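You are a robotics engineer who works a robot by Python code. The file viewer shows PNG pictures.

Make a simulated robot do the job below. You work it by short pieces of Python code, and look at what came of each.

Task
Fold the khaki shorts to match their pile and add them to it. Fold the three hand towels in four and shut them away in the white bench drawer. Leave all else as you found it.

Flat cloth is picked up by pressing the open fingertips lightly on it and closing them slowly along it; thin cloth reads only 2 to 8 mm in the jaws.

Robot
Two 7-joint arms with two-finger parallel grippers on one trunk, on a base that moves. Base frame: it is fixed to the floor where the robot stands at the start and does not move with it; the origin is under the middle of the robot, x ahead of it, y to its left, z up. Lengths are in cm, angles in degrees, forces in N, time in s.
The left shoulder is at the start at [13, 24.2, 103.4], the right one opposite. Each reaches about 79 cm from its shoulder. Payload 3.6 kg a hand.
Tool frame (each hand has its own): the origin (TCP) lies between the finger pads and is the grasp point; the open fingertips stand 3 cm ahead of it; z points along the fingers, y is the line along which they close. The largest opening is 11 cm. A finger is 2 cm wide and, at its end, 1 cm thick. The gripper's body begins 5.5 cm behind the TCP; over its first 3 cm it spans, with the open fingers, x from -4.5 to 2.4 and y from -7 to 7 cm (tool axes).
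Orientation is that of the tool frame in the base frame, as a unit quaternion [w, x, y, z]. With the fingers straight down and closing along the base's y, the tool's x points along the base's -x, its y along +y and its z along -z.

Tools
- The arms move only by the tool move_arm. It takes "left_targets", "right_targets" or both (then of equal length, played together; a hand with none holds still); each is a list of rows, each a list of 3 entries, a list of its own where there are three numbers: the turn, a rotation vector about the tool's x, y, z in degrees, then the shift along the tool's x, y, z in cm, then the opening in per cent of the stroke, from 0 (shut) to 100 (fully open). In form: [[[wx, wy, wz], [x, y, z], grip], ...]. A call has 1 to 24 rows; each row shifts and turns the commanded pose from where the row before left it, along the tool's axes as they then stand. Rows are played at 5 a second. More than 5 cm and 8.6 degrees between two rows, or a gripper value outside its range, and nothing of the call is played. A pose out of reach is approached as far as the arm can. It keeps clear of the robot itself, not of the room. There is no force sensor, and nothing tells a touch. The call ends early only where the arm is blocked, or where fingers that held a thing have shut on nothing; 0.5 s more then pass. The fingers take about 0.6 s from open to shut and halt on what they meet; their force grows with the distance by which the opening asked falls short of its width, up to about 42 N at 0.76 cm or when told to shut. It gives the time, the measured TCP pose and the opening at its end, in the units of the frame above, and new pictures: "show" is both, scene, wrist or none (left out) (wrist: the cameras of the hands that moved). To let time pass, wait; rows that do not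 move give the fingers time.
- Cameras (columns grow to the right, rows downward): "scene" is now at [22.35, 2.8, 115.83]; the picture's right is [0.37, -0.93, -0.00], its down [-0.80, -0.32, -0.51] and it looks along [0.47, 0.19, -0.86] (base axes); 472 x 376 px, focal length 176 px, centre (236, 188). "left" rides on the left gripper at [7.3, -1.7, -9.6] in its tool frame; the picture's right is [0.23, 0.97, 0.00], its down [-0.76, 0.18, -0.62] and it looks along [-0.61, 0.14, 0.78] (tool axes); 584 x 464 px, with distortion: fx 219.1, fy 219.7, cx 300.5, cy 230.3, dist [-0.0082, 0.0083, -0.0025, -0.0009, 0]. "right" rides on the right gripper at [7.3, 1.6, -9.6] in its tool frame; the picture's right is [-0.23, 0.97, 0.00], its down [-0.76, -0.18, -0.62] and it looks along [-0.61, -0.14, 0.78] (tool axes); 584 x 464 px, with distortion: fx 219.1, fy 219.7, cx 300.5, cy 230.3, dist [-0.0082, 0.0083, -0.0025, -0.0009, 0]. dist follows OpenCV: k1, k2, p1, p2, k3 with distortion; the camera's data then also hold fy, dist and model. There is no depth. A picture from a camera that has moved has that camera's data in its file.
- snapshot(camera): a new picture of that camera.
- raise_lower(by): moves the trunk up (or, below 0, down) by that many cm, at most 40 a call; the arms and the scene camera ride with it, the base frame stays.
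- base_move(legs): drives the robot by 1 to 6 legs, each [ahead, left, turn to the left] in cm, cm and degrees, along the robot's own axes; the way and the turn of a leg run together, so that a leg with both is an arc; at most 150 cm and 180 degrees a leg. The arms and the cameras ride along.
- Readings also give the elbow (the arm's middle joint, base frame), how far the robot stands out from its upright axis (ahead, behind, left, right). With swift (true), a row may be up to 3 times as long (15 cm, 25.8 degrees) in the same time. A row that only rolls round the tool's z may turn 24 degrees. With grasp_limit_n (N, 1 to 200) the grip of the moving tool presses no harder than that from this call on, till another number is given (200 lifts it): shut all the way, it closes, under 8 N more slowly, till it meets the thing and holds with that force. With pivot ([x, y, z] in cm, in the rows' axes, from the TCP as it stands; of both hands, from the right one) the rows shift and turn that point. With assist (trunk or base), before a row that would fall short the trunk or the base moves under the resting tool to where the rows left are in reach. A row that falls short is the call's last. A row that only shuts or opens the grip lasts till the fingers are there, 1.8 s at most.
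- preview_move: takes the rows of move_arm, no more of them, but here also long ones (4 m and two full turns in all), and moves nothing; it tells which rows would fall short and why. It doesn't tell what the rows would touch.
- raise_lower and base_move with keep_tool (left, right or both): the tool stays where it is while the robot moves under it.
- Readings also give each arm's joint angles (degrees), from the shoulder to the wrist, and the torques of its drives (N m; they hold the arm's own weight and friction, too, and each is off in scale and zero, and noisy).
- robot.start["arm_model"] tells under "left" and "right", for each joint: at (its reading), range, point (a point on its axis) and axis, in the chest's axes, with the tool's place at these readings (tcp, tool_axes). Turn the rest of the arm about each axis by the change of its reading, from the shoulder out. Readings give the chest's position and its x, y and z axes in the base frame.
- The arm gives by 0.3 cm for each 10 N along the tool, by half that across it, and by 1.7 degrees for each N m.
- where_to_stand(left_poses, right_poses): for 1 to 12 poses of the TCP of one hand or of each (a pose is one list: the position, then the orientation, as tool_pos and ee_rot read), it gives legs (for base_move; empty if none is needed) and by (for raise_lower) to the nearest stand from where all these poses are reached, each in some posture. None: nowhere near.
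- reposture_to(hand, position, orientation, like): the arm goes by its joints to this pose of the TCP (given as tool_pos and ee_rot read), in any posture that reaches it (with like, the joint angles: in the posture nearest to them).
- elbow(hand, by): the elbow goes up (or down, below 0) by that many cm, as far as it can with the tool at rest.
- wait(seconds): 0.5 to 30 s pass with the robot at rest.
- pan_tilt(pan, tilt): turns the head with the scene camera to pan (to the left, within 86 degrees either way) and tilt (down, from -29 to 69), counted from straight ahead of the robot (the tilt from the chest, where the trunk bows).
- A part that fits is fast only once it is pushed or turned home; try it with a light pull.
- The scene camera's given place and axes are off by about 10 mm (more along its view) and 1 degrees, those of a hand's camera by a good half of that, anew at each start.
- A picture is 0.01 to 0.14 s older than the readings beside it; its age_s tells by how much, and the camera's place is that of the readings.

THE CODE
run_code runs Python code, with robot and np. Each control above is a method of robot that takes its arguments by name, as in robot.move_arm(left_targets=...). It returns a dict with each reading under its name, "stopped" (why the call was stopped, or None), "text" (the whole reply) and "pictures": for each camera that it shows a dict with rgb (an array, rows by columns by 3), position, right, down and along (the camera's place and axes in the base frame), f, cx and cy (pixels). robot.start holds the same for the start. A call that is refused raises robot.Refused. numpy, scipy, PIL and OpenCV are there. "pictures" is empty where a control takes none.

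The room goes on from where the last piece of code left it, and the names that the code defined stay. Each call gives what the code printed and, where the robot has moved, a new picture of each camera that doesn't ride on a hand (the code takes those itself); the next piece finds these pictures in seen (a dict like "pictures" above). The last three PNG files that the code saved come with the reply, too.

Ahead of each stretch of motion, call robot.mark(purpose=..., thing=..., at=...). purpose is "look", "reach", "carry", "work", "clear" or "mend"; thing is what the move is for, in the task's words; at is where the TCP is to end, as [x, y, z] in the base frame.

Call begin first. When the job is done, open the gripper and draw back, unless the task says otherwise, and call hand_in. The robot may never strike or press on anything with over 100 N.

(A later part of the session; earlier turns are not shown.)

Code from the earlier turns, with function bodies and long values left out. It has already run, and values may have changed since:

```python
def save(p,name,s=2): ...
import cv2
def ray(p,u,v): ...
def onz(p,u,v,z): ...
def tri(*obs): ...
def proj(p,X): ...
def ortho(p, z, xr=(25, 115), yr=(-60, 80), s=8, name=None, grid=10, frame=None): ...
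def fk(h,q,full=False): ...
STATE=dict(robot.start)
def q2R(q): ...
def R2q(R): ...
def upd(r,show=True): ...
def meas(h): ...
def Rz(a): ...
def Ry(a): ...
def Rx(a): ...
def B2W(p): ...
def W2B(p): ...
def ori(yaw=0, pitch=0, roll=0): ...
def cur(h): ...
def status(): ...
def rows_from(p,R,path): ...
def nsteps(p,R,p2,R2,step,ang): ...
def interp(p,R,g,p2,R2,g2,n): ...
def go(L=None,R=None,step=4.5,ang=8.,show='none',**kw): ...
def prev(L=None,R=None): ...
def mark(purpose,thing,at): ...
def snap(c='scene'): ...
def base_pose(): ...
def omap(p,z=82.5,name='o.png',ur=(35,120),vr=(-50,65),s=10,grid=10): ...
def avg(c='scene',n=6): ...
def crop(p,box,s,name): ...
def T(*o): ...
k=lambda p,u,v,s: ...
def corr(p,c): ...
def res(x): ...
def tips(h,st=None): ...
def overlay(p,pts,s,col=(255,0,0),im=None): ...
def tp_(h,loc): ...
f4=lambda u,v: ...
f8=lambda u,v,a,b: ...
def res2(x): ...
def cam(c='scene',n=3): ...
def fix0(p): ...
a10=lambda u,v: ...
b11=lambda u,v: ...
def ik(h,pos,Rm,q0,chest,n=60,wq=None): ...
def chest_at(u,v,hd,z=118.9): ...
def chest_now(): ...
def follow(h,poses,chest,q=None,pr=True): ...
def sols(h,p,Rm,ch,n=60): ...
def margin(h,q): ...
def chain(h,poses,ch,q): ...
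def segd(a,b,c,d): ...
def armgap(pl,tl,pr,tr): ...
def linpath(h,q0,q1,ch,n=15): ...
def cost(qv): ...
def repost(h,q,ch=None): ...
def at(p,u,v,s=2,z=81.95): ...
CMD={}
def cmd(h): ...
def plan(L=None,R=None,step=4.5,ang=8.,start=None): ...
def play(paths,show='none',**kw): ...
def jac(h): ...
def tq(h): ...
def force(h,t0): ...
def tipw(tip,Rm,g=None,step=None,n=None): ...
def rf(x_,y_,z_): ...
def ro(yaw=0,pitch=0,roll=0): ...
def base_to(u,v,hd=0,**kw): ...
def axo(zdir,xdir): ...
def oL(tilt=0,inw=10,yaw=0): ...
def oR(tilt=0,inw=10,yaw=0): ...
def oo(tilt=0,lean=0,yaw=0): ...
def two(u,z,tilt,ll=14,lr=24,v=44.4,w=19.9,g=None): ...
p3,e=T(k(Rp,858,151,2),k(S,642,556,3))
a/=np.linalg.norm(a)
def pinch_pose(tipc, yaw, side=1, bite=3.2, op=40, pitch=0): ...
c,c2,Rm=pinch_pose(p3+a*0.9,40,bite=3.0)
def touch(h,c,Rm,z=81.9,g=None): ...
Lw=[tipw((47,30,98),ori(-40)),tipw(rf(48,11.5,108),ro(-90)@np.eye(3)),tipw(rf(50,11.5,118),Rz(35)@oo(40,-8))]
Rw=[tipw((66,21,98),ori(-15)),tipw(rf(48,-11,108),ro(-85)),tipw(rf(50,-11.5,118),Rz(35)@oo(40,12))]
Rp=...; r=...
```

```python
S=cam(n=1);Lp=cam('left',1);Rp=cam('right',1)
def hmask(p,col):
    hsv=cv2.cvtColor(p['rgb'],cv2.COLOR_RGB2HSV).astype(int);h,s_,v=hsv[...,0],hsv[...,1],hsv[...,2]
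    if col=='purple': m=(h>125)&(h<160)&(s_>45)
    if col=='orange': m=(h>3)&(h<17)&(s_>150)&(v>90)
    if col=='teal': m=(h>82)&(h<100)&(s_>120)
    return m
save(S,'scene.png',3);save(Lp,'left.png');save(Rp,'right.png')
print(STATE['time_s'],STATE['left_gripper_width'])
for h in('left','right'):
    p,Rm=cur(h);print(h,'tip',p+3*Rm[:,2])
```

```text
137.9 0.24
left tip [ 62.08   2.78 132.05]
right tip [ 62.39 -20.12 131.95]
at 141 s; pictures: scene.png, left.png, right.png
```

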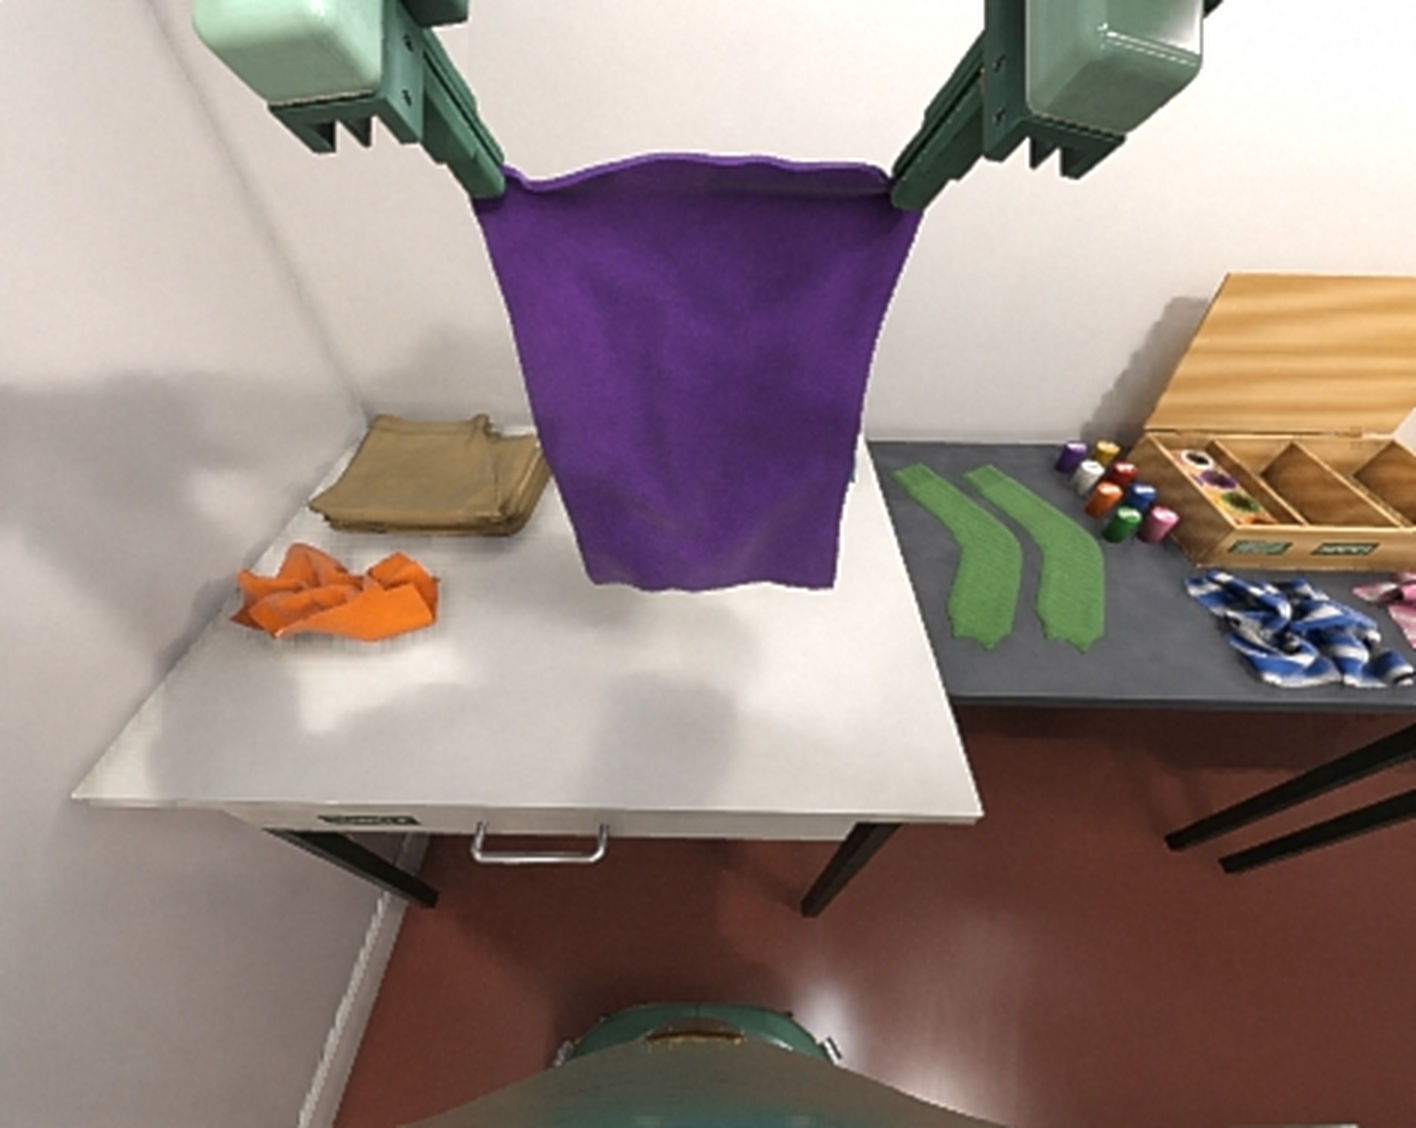

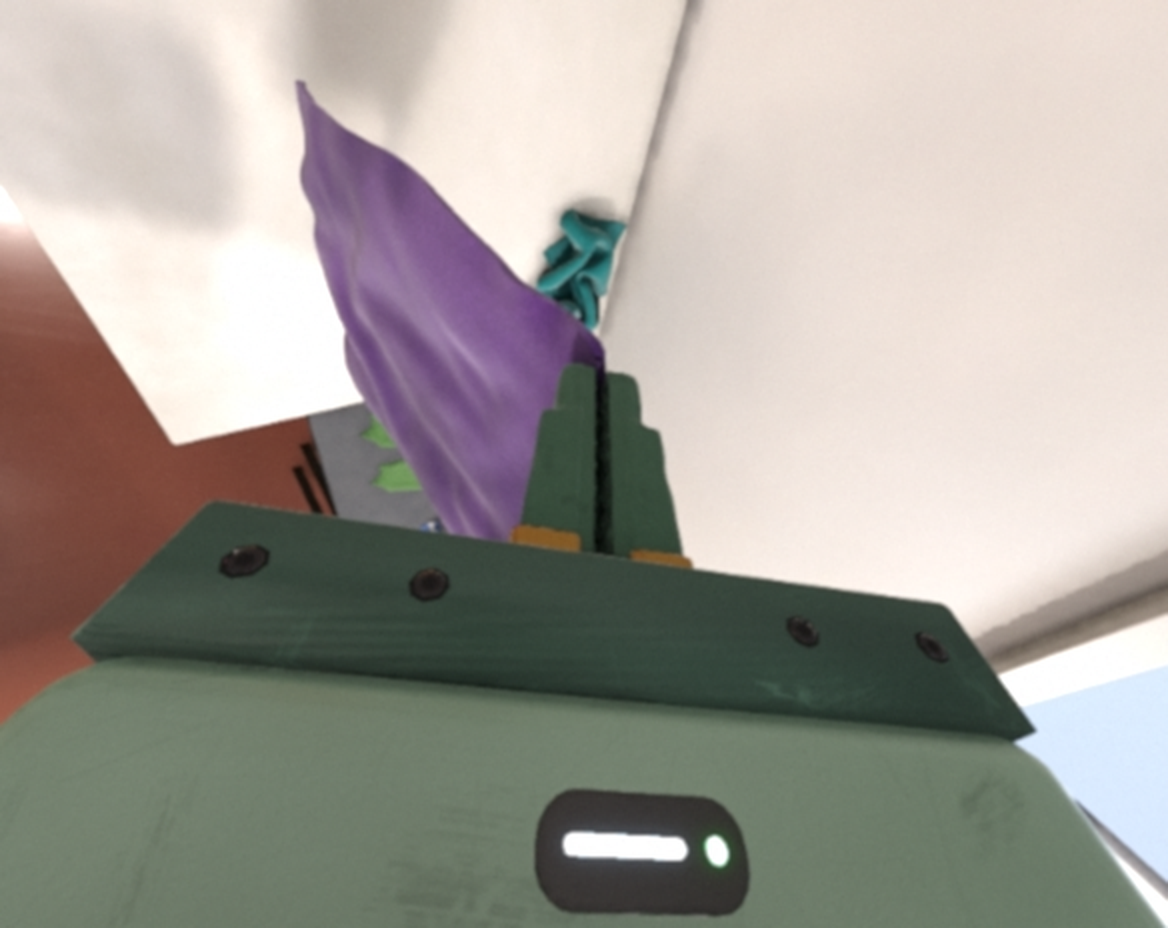

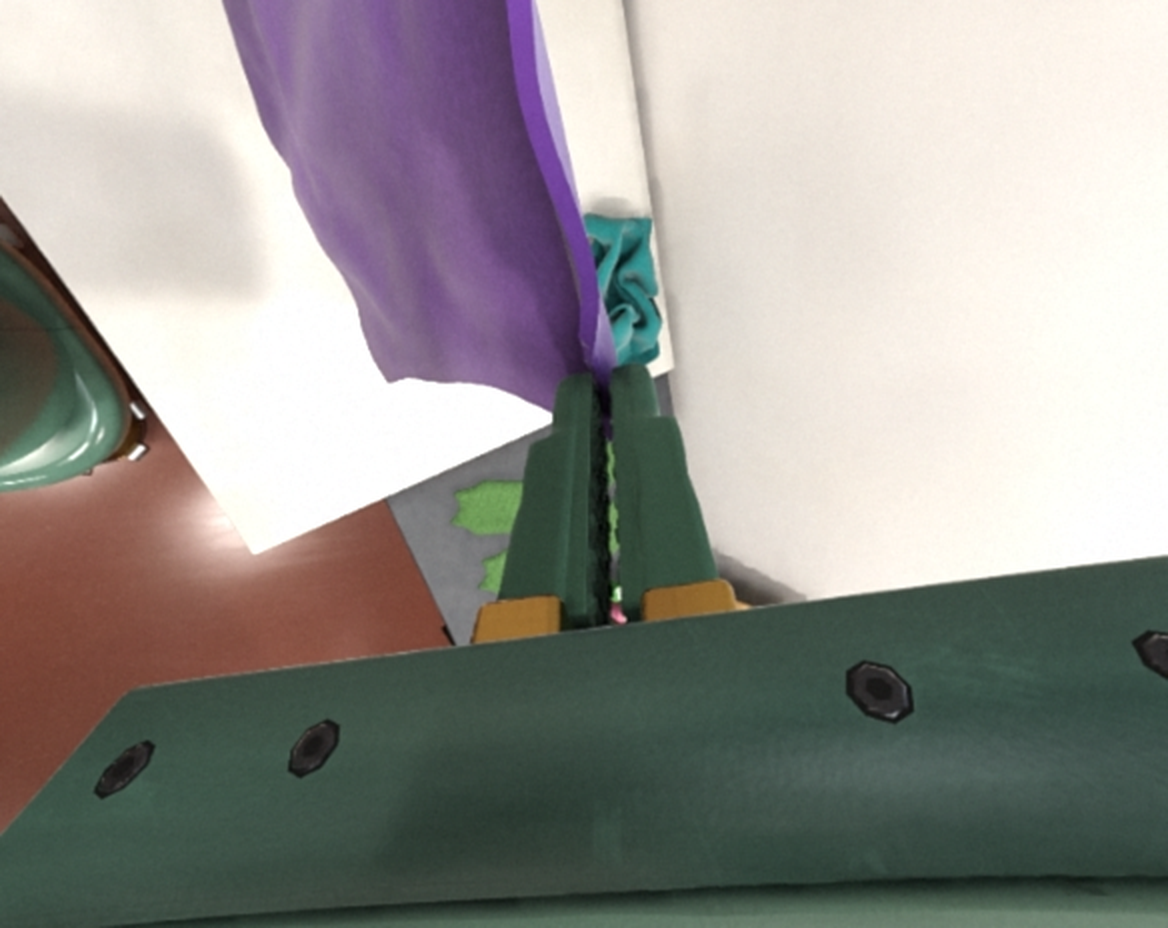

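```python
print(T(k(S,593,583,3),k(Lp,299,81,2)),T(k(S,834,588,3),k(Rp,389,382,2)))
def onu(p,u,v,s,U):
    o,d=ray(p,(u+.5)/s-.5,(v+.5)/s-.5);o=W2B(o);d=W2B(d);return o+d*(U-o[0])/d[0]
print(onu(S,593,583,3,62.5),onu(S,834,588,3,62.5),onu(S,690,155,3,62),onu(S,478,208,3,62.3),onu(S,924,210,3,62.3))
```

```text
(array([63.35,  2.39, 96.05]), [0.29, 0.29]) (array([ 62.88, -23.21,  96.27]), [0.13, 0.13])
[62.5   2.39 96.76] [ 62.5  -22.93  96.75] [ 62.    -7.96 133.04] [ 62.3    4.25 130.26] [ 62.3  -21.35 130.77]
at 141 s; pictures: none, as the robot has not moved
```

```python
mark('work','purple hand towel',(77,2.5,102))
upd(robot.raise_lower(by=-6));CMD.clear()
VC=-8.7
def hold(u,z,tilt=35,w=22.9,vc=None,g=None,ll=-8,lr=12,step=None):
    vc=VC if vc is None else vc
    return tipw((u,vc+w/2,z),oo(tilt,ll),g,step),tipw((u,vc-w/2,z),oo(tilt,lr),g,step)
def go2(W,**kw): return go([w[0] for w in W],[w[1] for w in W],**kw)
def prev2(W): return 'every row' in prev([w[0] for w in W],[w[1] for w in W])['text']
W=[hold(53,120,35),hold(56,116,35),hold(66,108,32),hold(76,99,30)]
if prev2(W):
    go2(W[:1],step=2);go2(W[1:],step=2.5);status()
    S=cam(n=2);save(S,'scene.png',3);omap(S,82.2,ur=(40,90),vr=(-35,20),s=16,grid=5)
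```

```text
every row is in reach
left p [ 74.57   3.1  101.4 ] z [ 0.49 -0.15 -0.86] y [ 0.87 -0.    0.5 ] w 0.24 q [97.1, 30.4, -89.7, 88.5, 89.9, -79.0, -8.1] elb [ 47.15  28.6  117.98]
right p [ 74.56 -20.82 101.36] z [ 0.49  0.21 -0.85] y [0.87 0.   0.5 ] w 0.35 q [97.6, 33.1, -90.8, 90.2, -131.1, 74.3, -51.1] elb [ 47.55 -47.66 118.21]
base [11.95 -9.1 ] 1.0 chest [ 17.33  -9.27 118.86] out [65.0, 31.0, 44.0, 46.0] t 147.4
at 148 s; pictures: scene, scene.png, o.png
```

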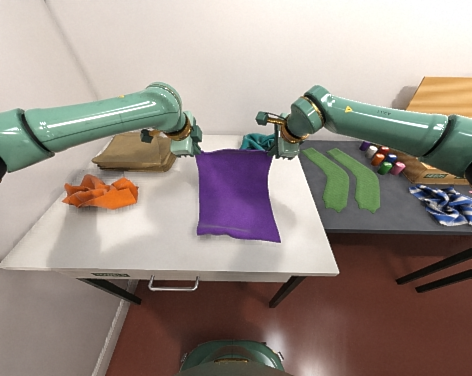

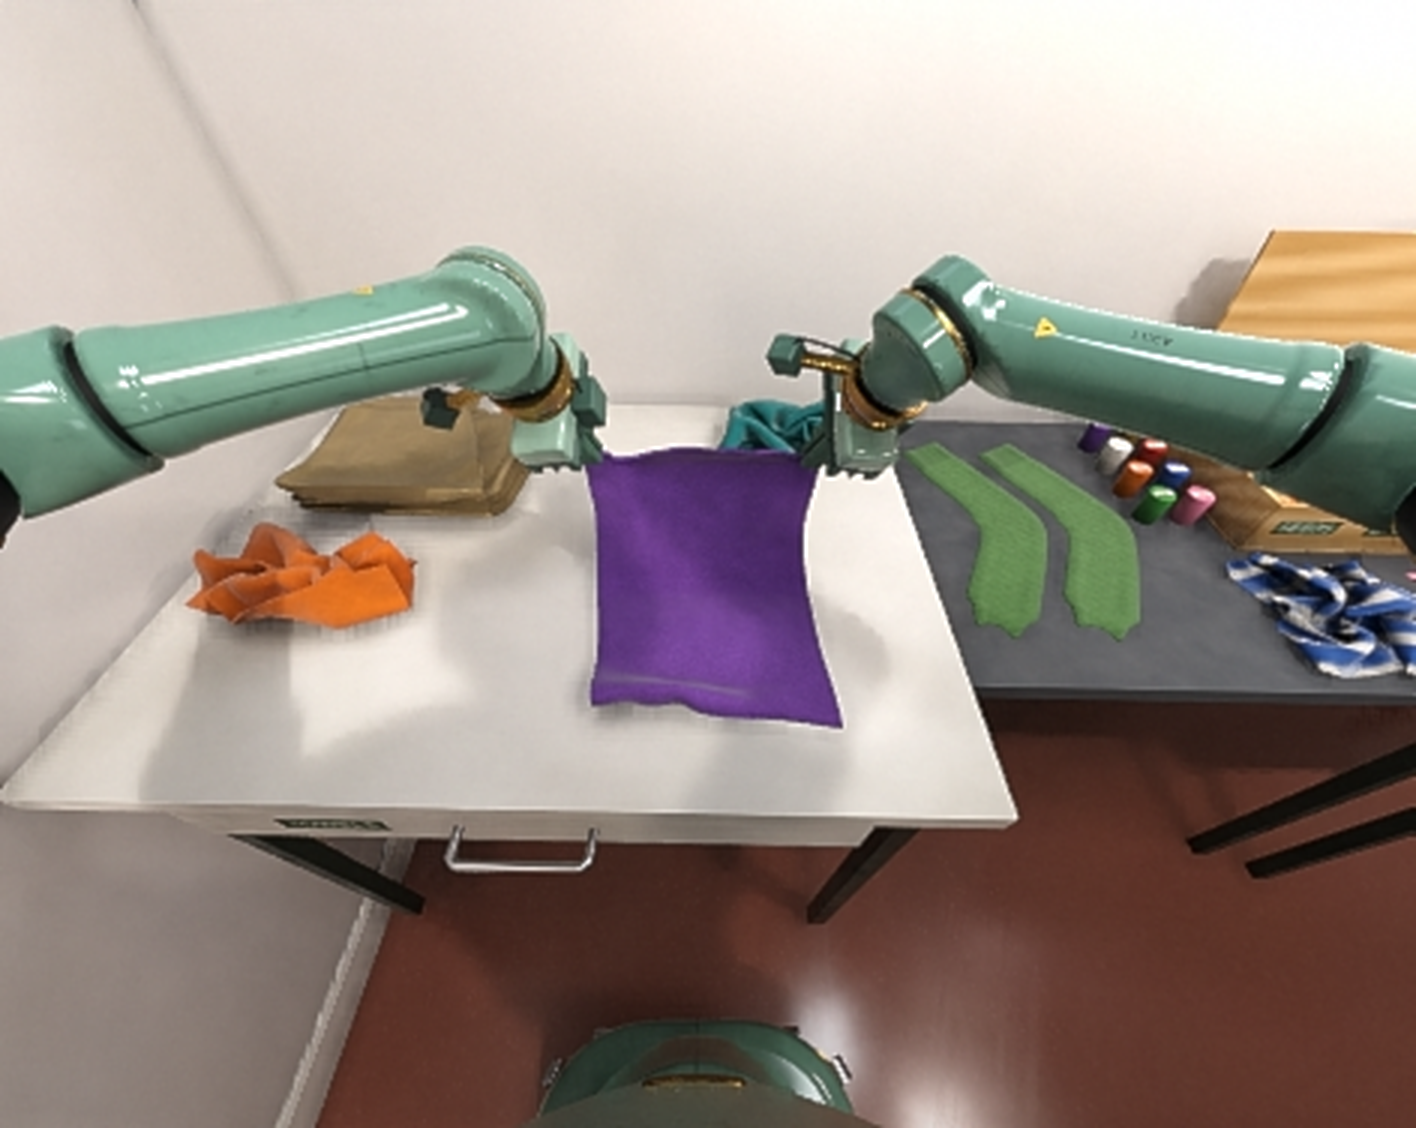

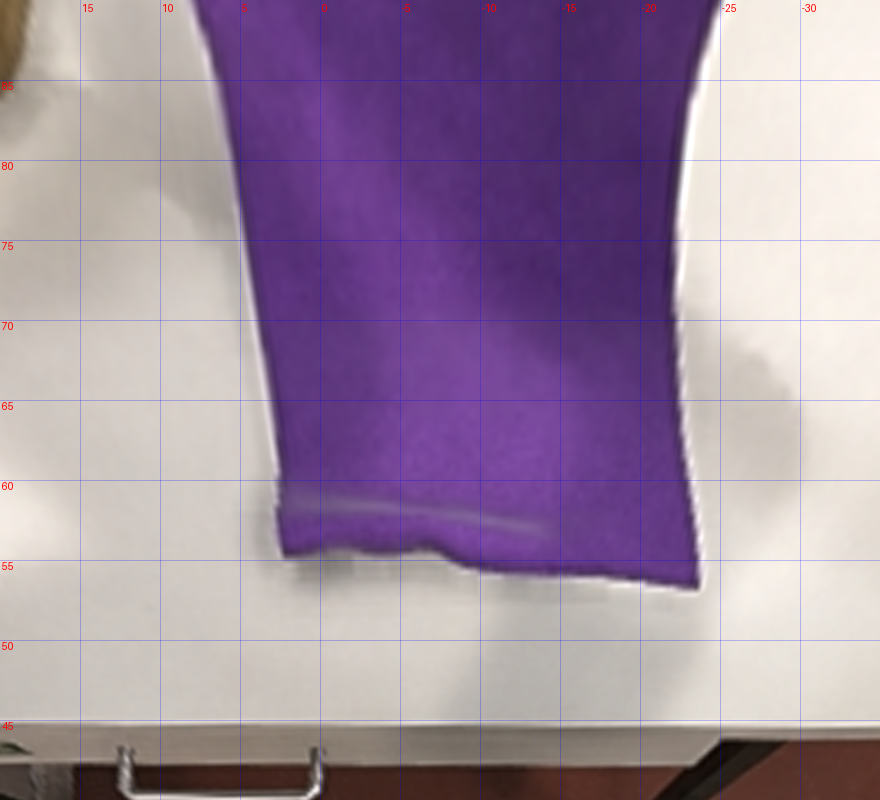

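```python
W=[hold(82.5,99.5,32)]
if prev2(W):
    go2(W,step=2)
    S=cam(n=2);save(S,'scene.png',3);omap(S,82.2,ur=(40,90),vr=(-35,20),s=16,grid=5);Lp=cam('left',1);save(Lp,'left.png')
```

```text
every row is in reach
at 150 s; pictures: scene, scene.png, o.png, left.png
```

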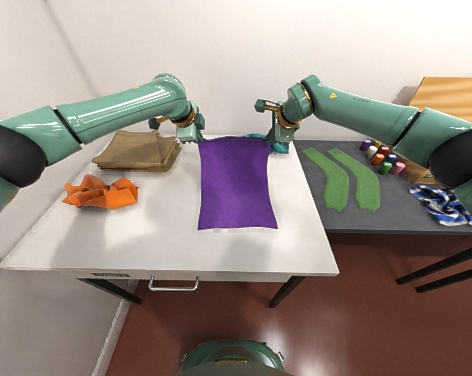

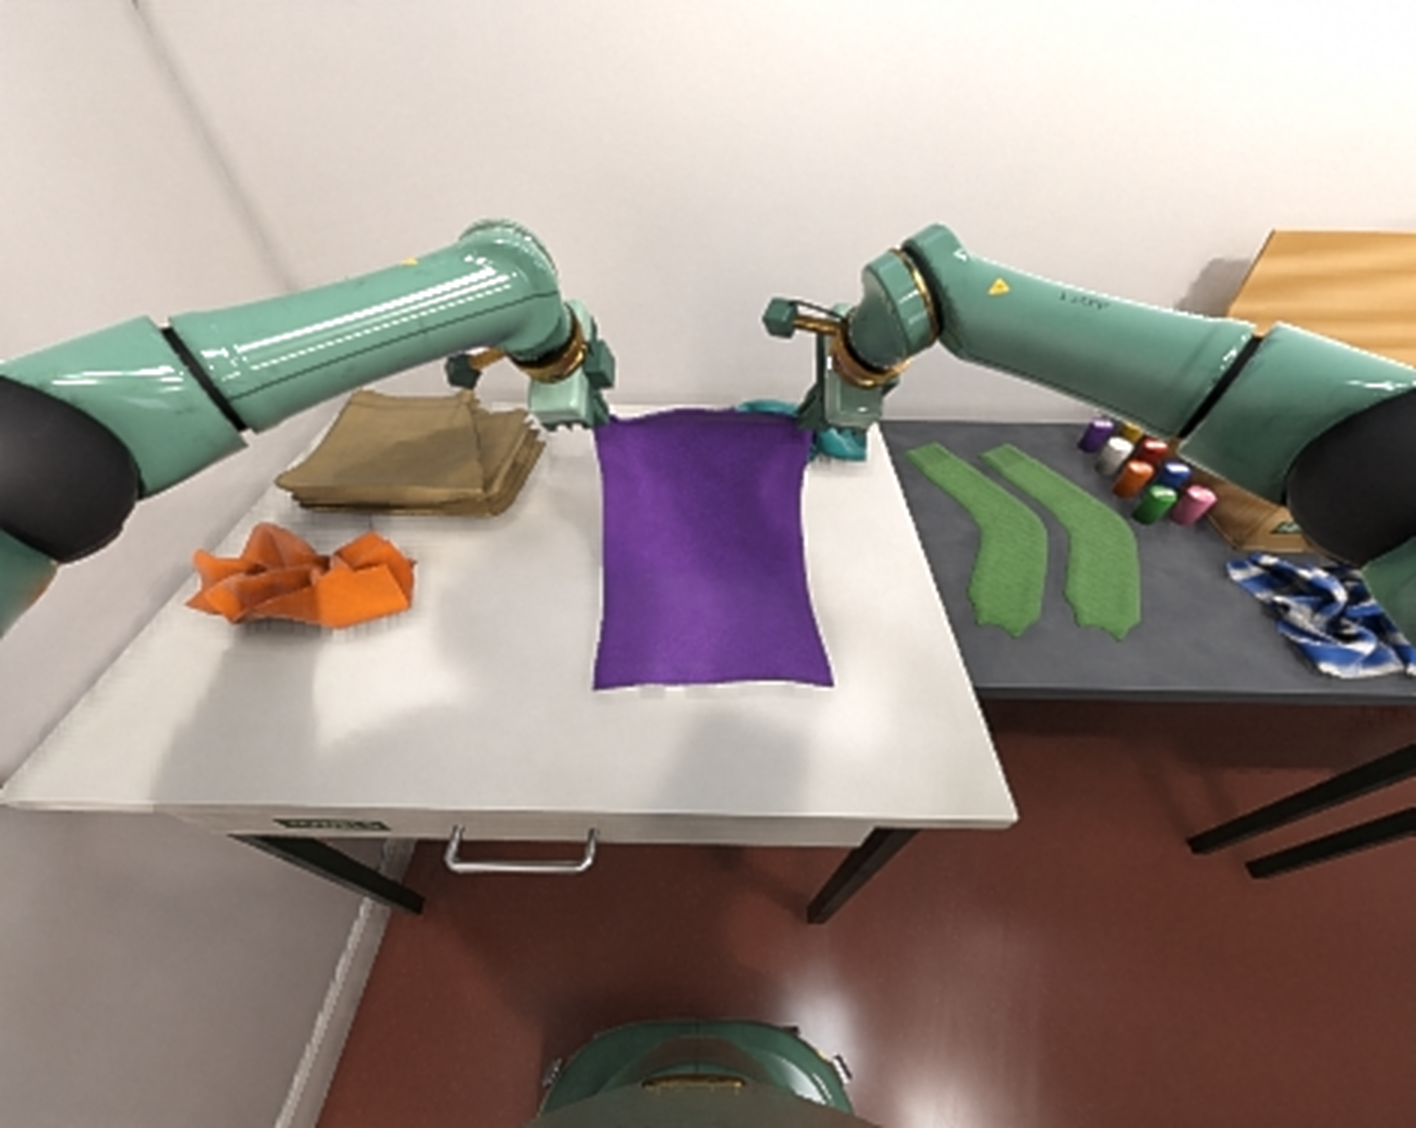

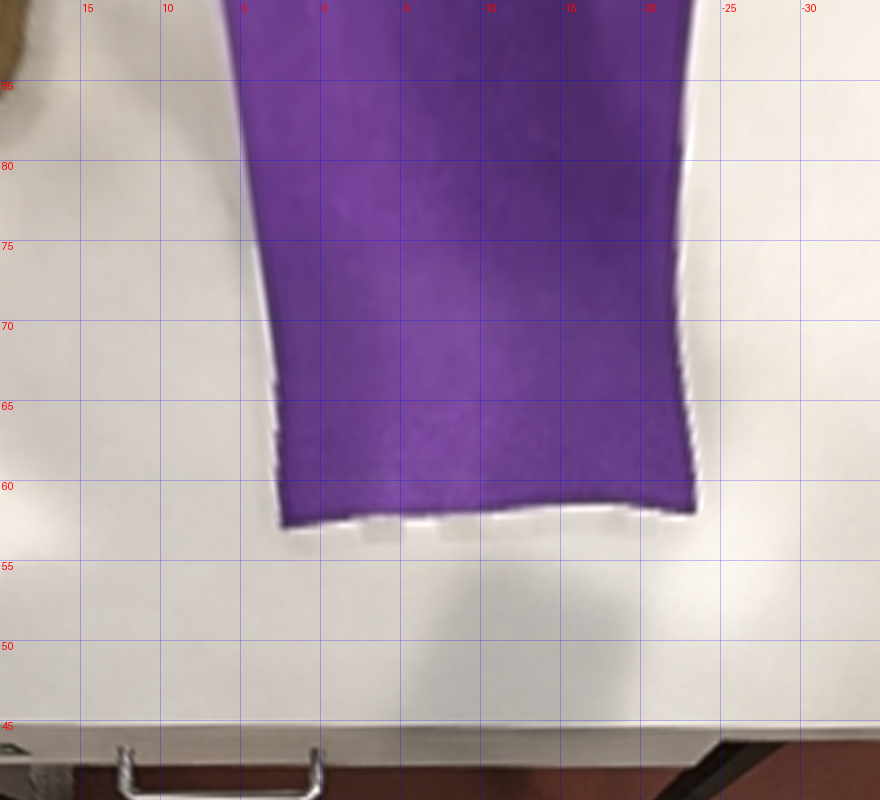

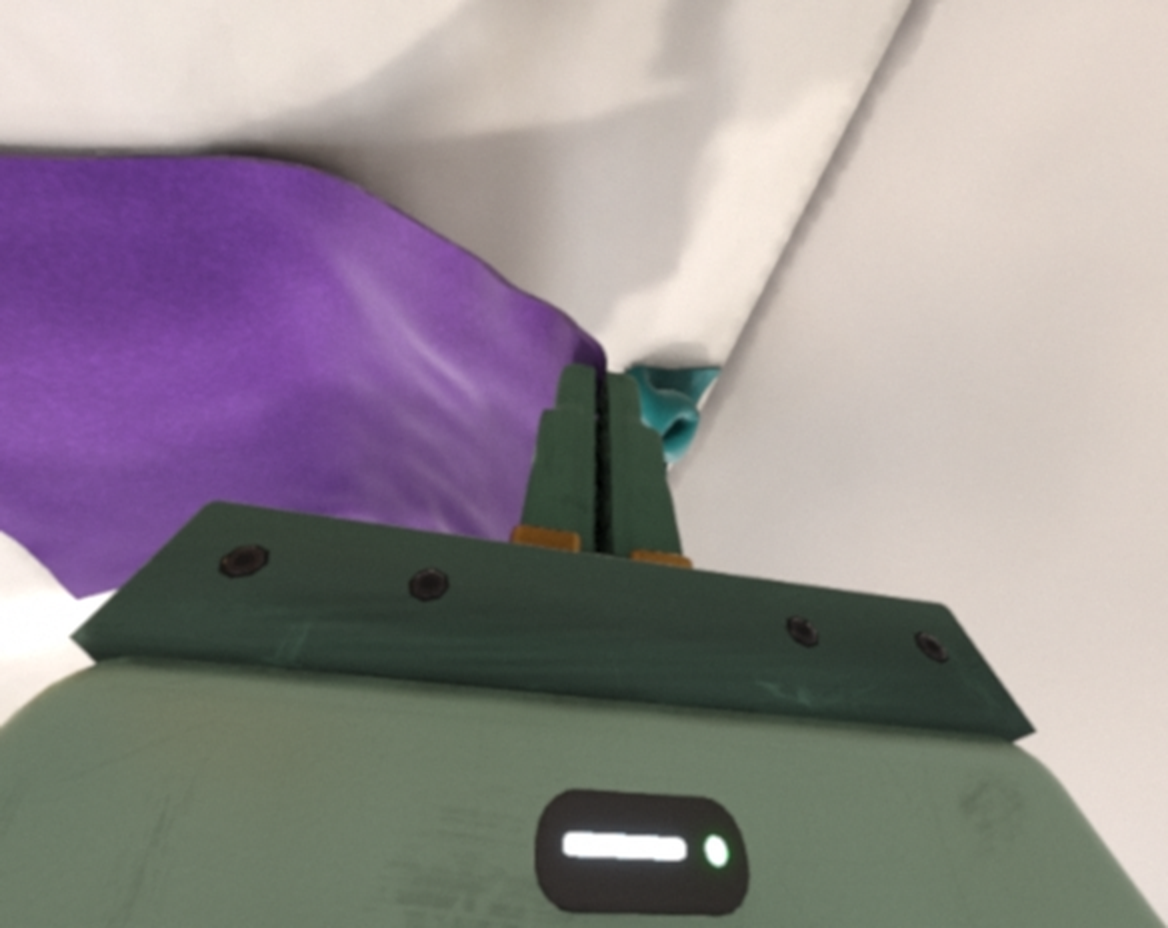

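```python
VC=-10.4
W=[hold(78,97,32,vc=-9.5),hold(71,95,32),hold(64.5,90.5,35),hold(60.5,86,38)]
if prev2(W):
    go2(W,step=2.5)
    S=cam(n=2);save(S,'scene.png',3);Lp=cam('left',1);save(Lp,'left.png');Rp=cam('right',1);save(Rp,'right.png');status()
```

```text
right hand would fall short: row 4 (row 4: joint 5 at its end (1 is at the shoulder); short by 3.7 cm and 1.0 degrees; another posture of the arm reaches the last pose; with assist the robot looks for a place from which the rows are in reach)
at 150 s; pictures: scene
```

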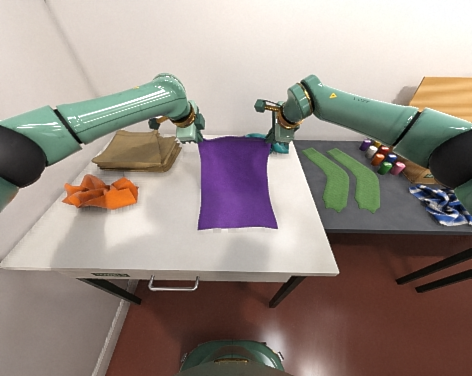

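```python
for t,lr in [(28,12),(22,12),(28,4),(22,4)]:
    W=[hold(78,97,30,vc=-9.5),hold(71,95,t,lr=lr),hold(64.5,90.5,t,lr=lr),hold(60.5,86,t,lr=lr),hold(58.5,83.3,t,lr=lr)]
    print(t,lr,end=' ');prev2(W)
```

```text
28 12 every row is in reach
22 12 every row is in reach
28 4 every row is in reach
22 4 every row is in reach
at 150 s; pictures: scene
```

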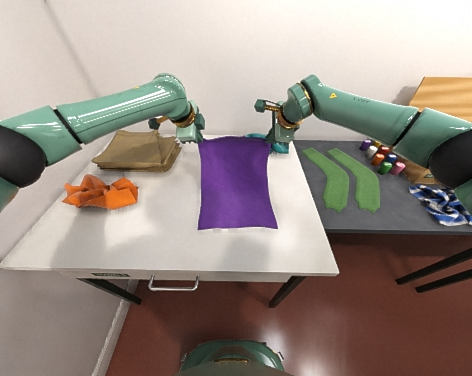

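```python
W=[hold(78,97,30,vc=-9.5),hold(71,95,28),hold(64.5,90.5,28),hold(60.5,86,28)]
go2(W,step=2.5)
S=cam(n=2);save(S,'scene.png',3);Lp=cam('left',1);save(Lp,'left.png');Rp=cam('right',1);save(Rp,'right.png');status()
```

```text
left p [59.18  1.44 88.45] z [ 0.46 -0.14 -0.88] y [0.89 0.   0.46] w 0.24 q [83.6, 37.1, -99.7, 118.3, 66.0, -82.4, 22.8] elb [ 44.29  31.77 111.28]
right p [ 59.11 -22.55  88.52] z [ 0.46  0.21 -0.86] y [ 0.88 -0.    0.47] w 0.35 q [82.2, 46.1, -98.8, 121.8, -158.8, 74.4, -25.4] elb [ 42.48 -53.65 111.49]
base [11.95 -9.1 ] 1.1 chest [ 17.34  -9.27 118.86] out [50.0, 31.0, 47.0, 52.0] t 153.1
at 153 s; pictures: scene, scene.png, left.png, right.png
```

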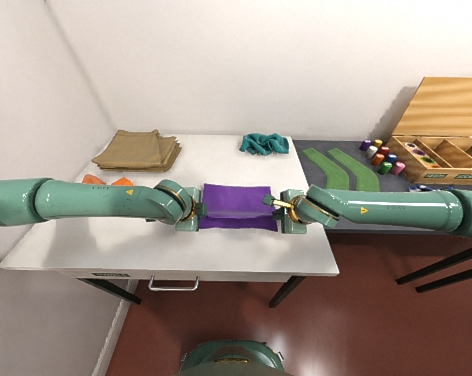

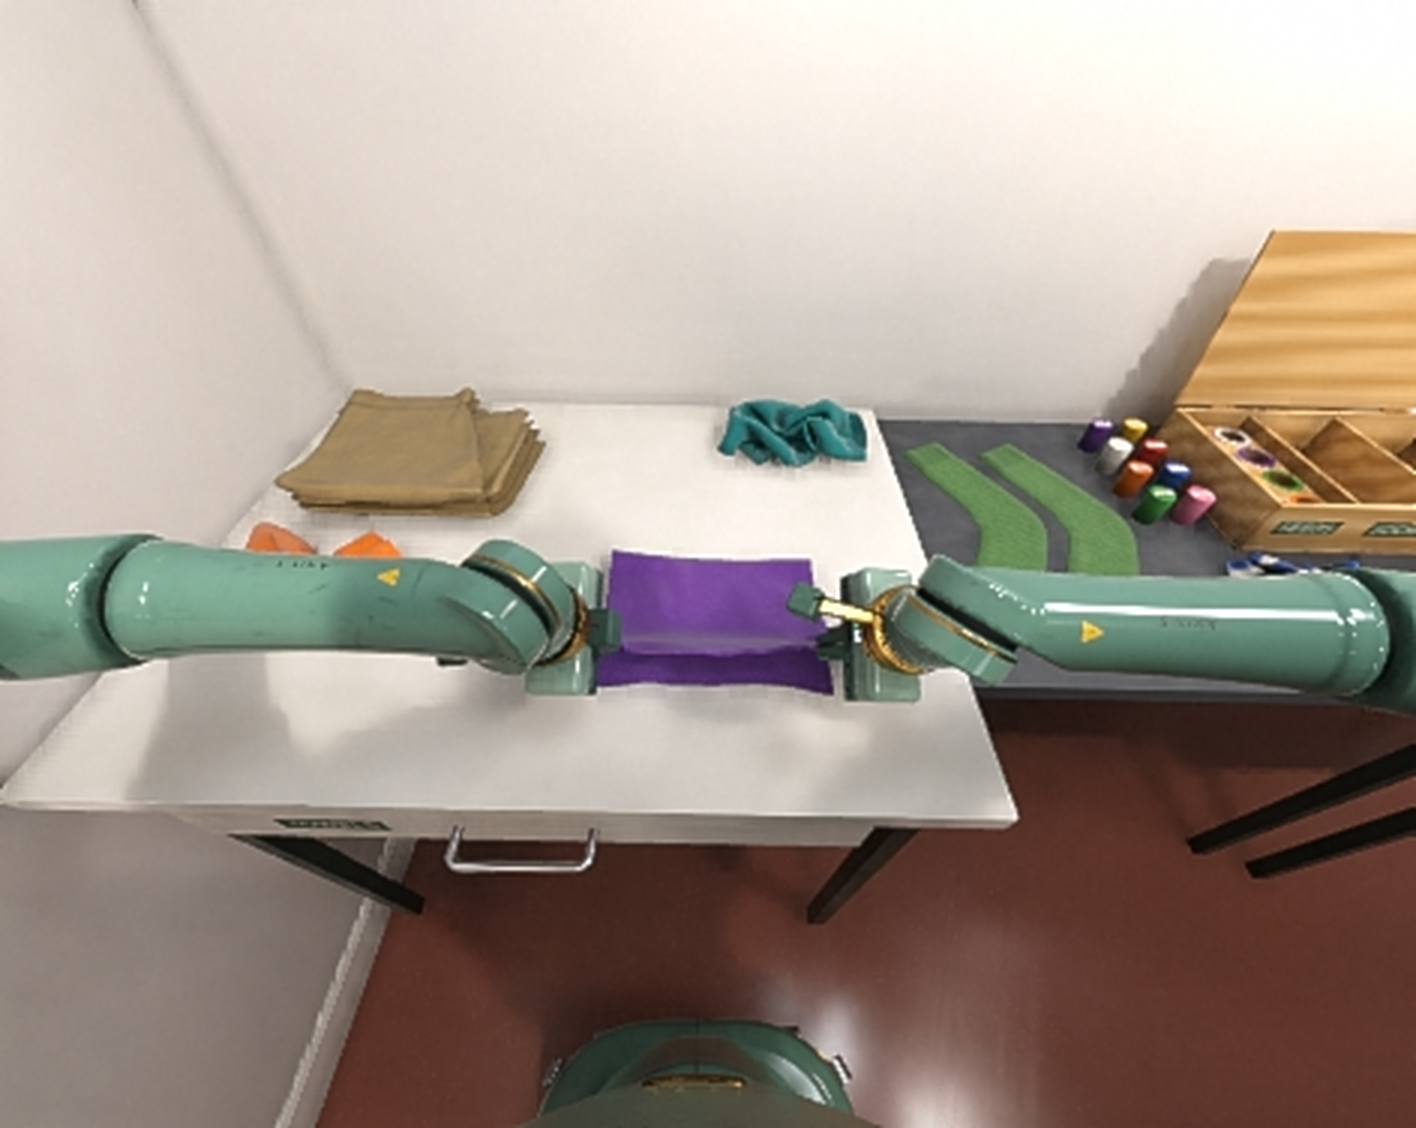

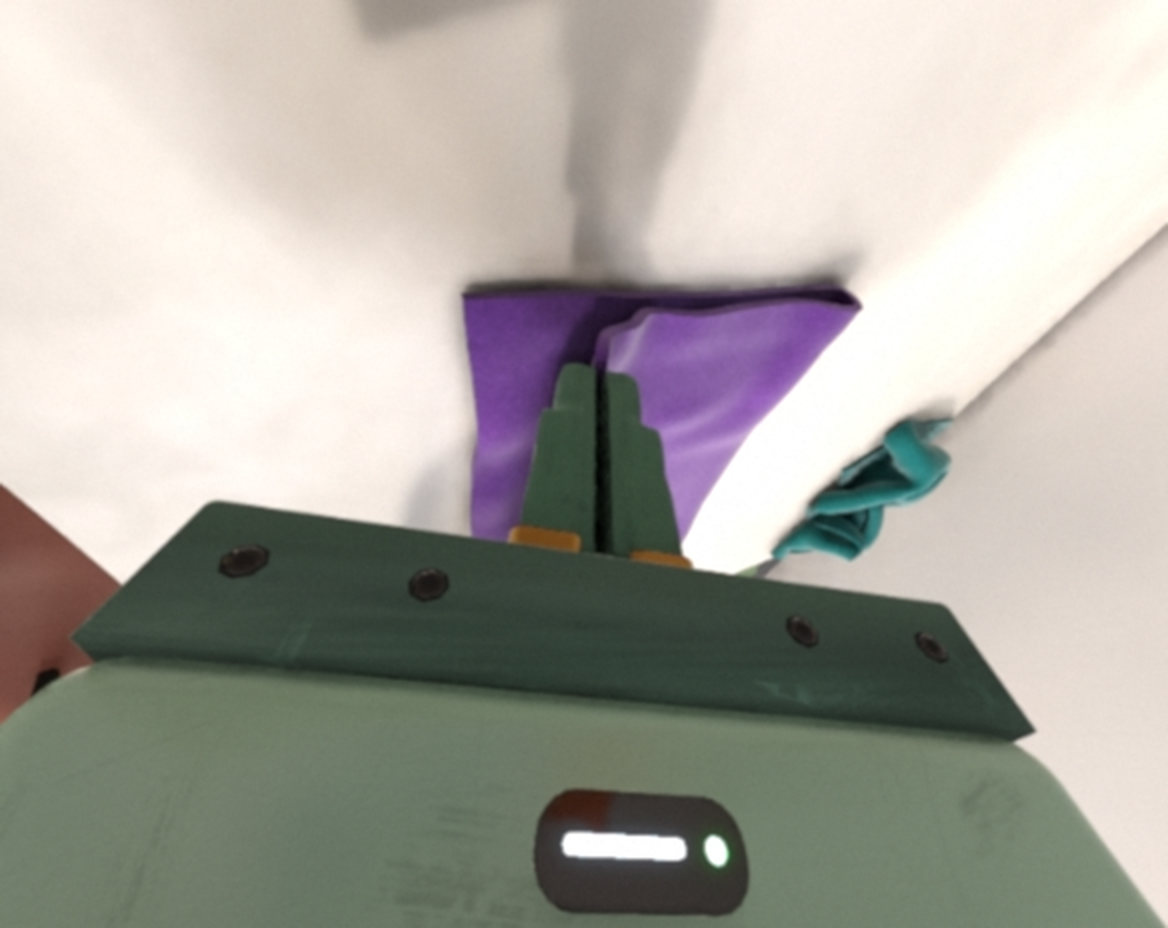

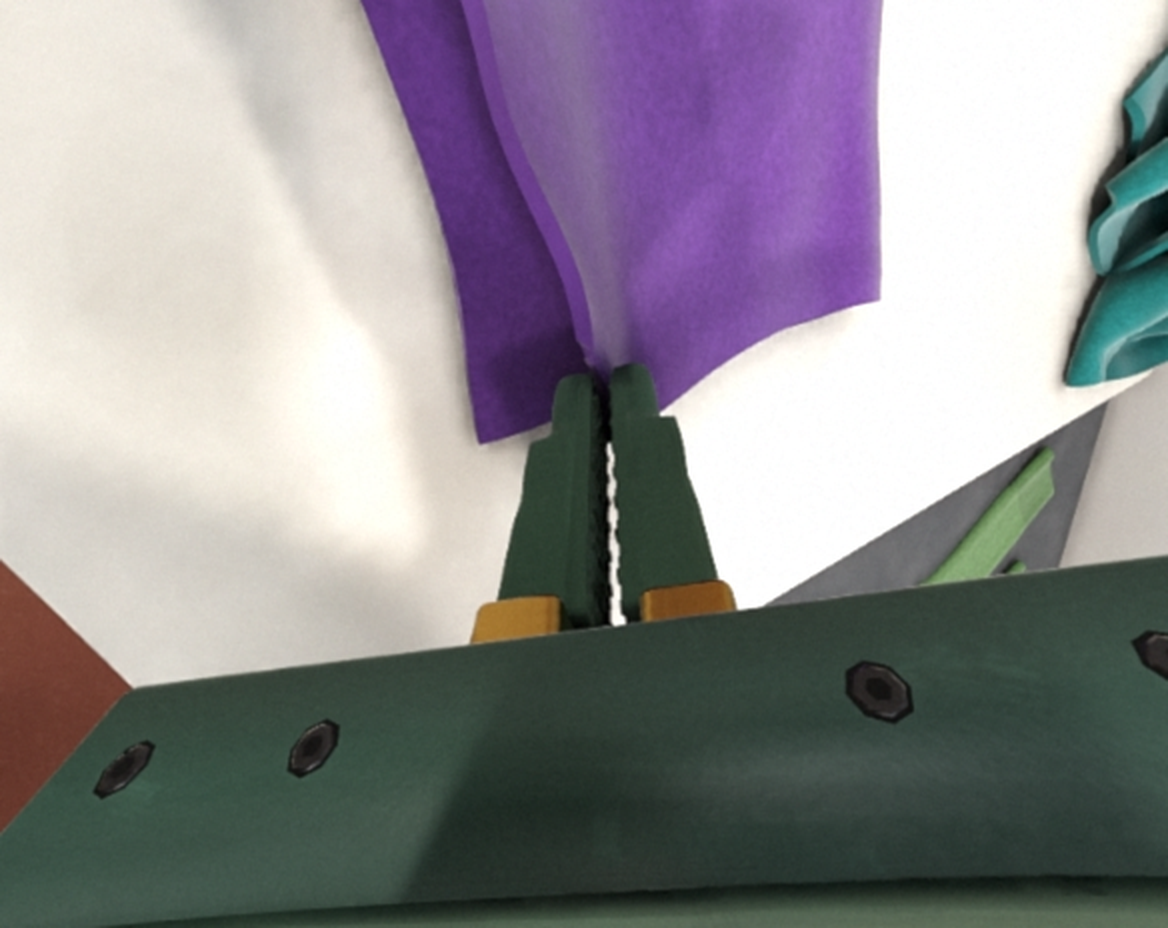

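```python
a=at(Lp,463,294,z=82.2);b=at(Rp,479,443,z=82.2);print(a,b,at(Lp,860,306,z=83),at(Rp,880,299,z=83))
ua,ub=a[0]+1.0,b[0]+1.3
Lw=[tipw((ua,1.1,83.5),oo(28,-8)),(None,None,22,None,3),tipw((ua-2.5,1.6,89),oo(20,-8),40)]
Rw=[tipw((ub,-21.8,83.5),oo(28,12)),(None,None,22,None,3),tipw((ub-2.5,-22.3,89),oo(20,10),40)]
go(Lw[:2],Rw[:2],step=1.5)
mark('clear','purple hand towel',(56,2,92))
go(Lw[2:],Rw[2:],step=3)
S=cam(n=2);save(S,'scene.png',3);Lp=cam('left',1);save(Lp,'left.png');Rp=cam('right',1);save(Rp,'right.png')
```

```text
[57.33  2.36 82.2 ] [ 56.94 -23.14  82.2 ] [77.    1.96 83.  ] [ 75.87 -22.98  83.  ]
at 166 s; pictures: scene, scene.png, left.png, right.png
```

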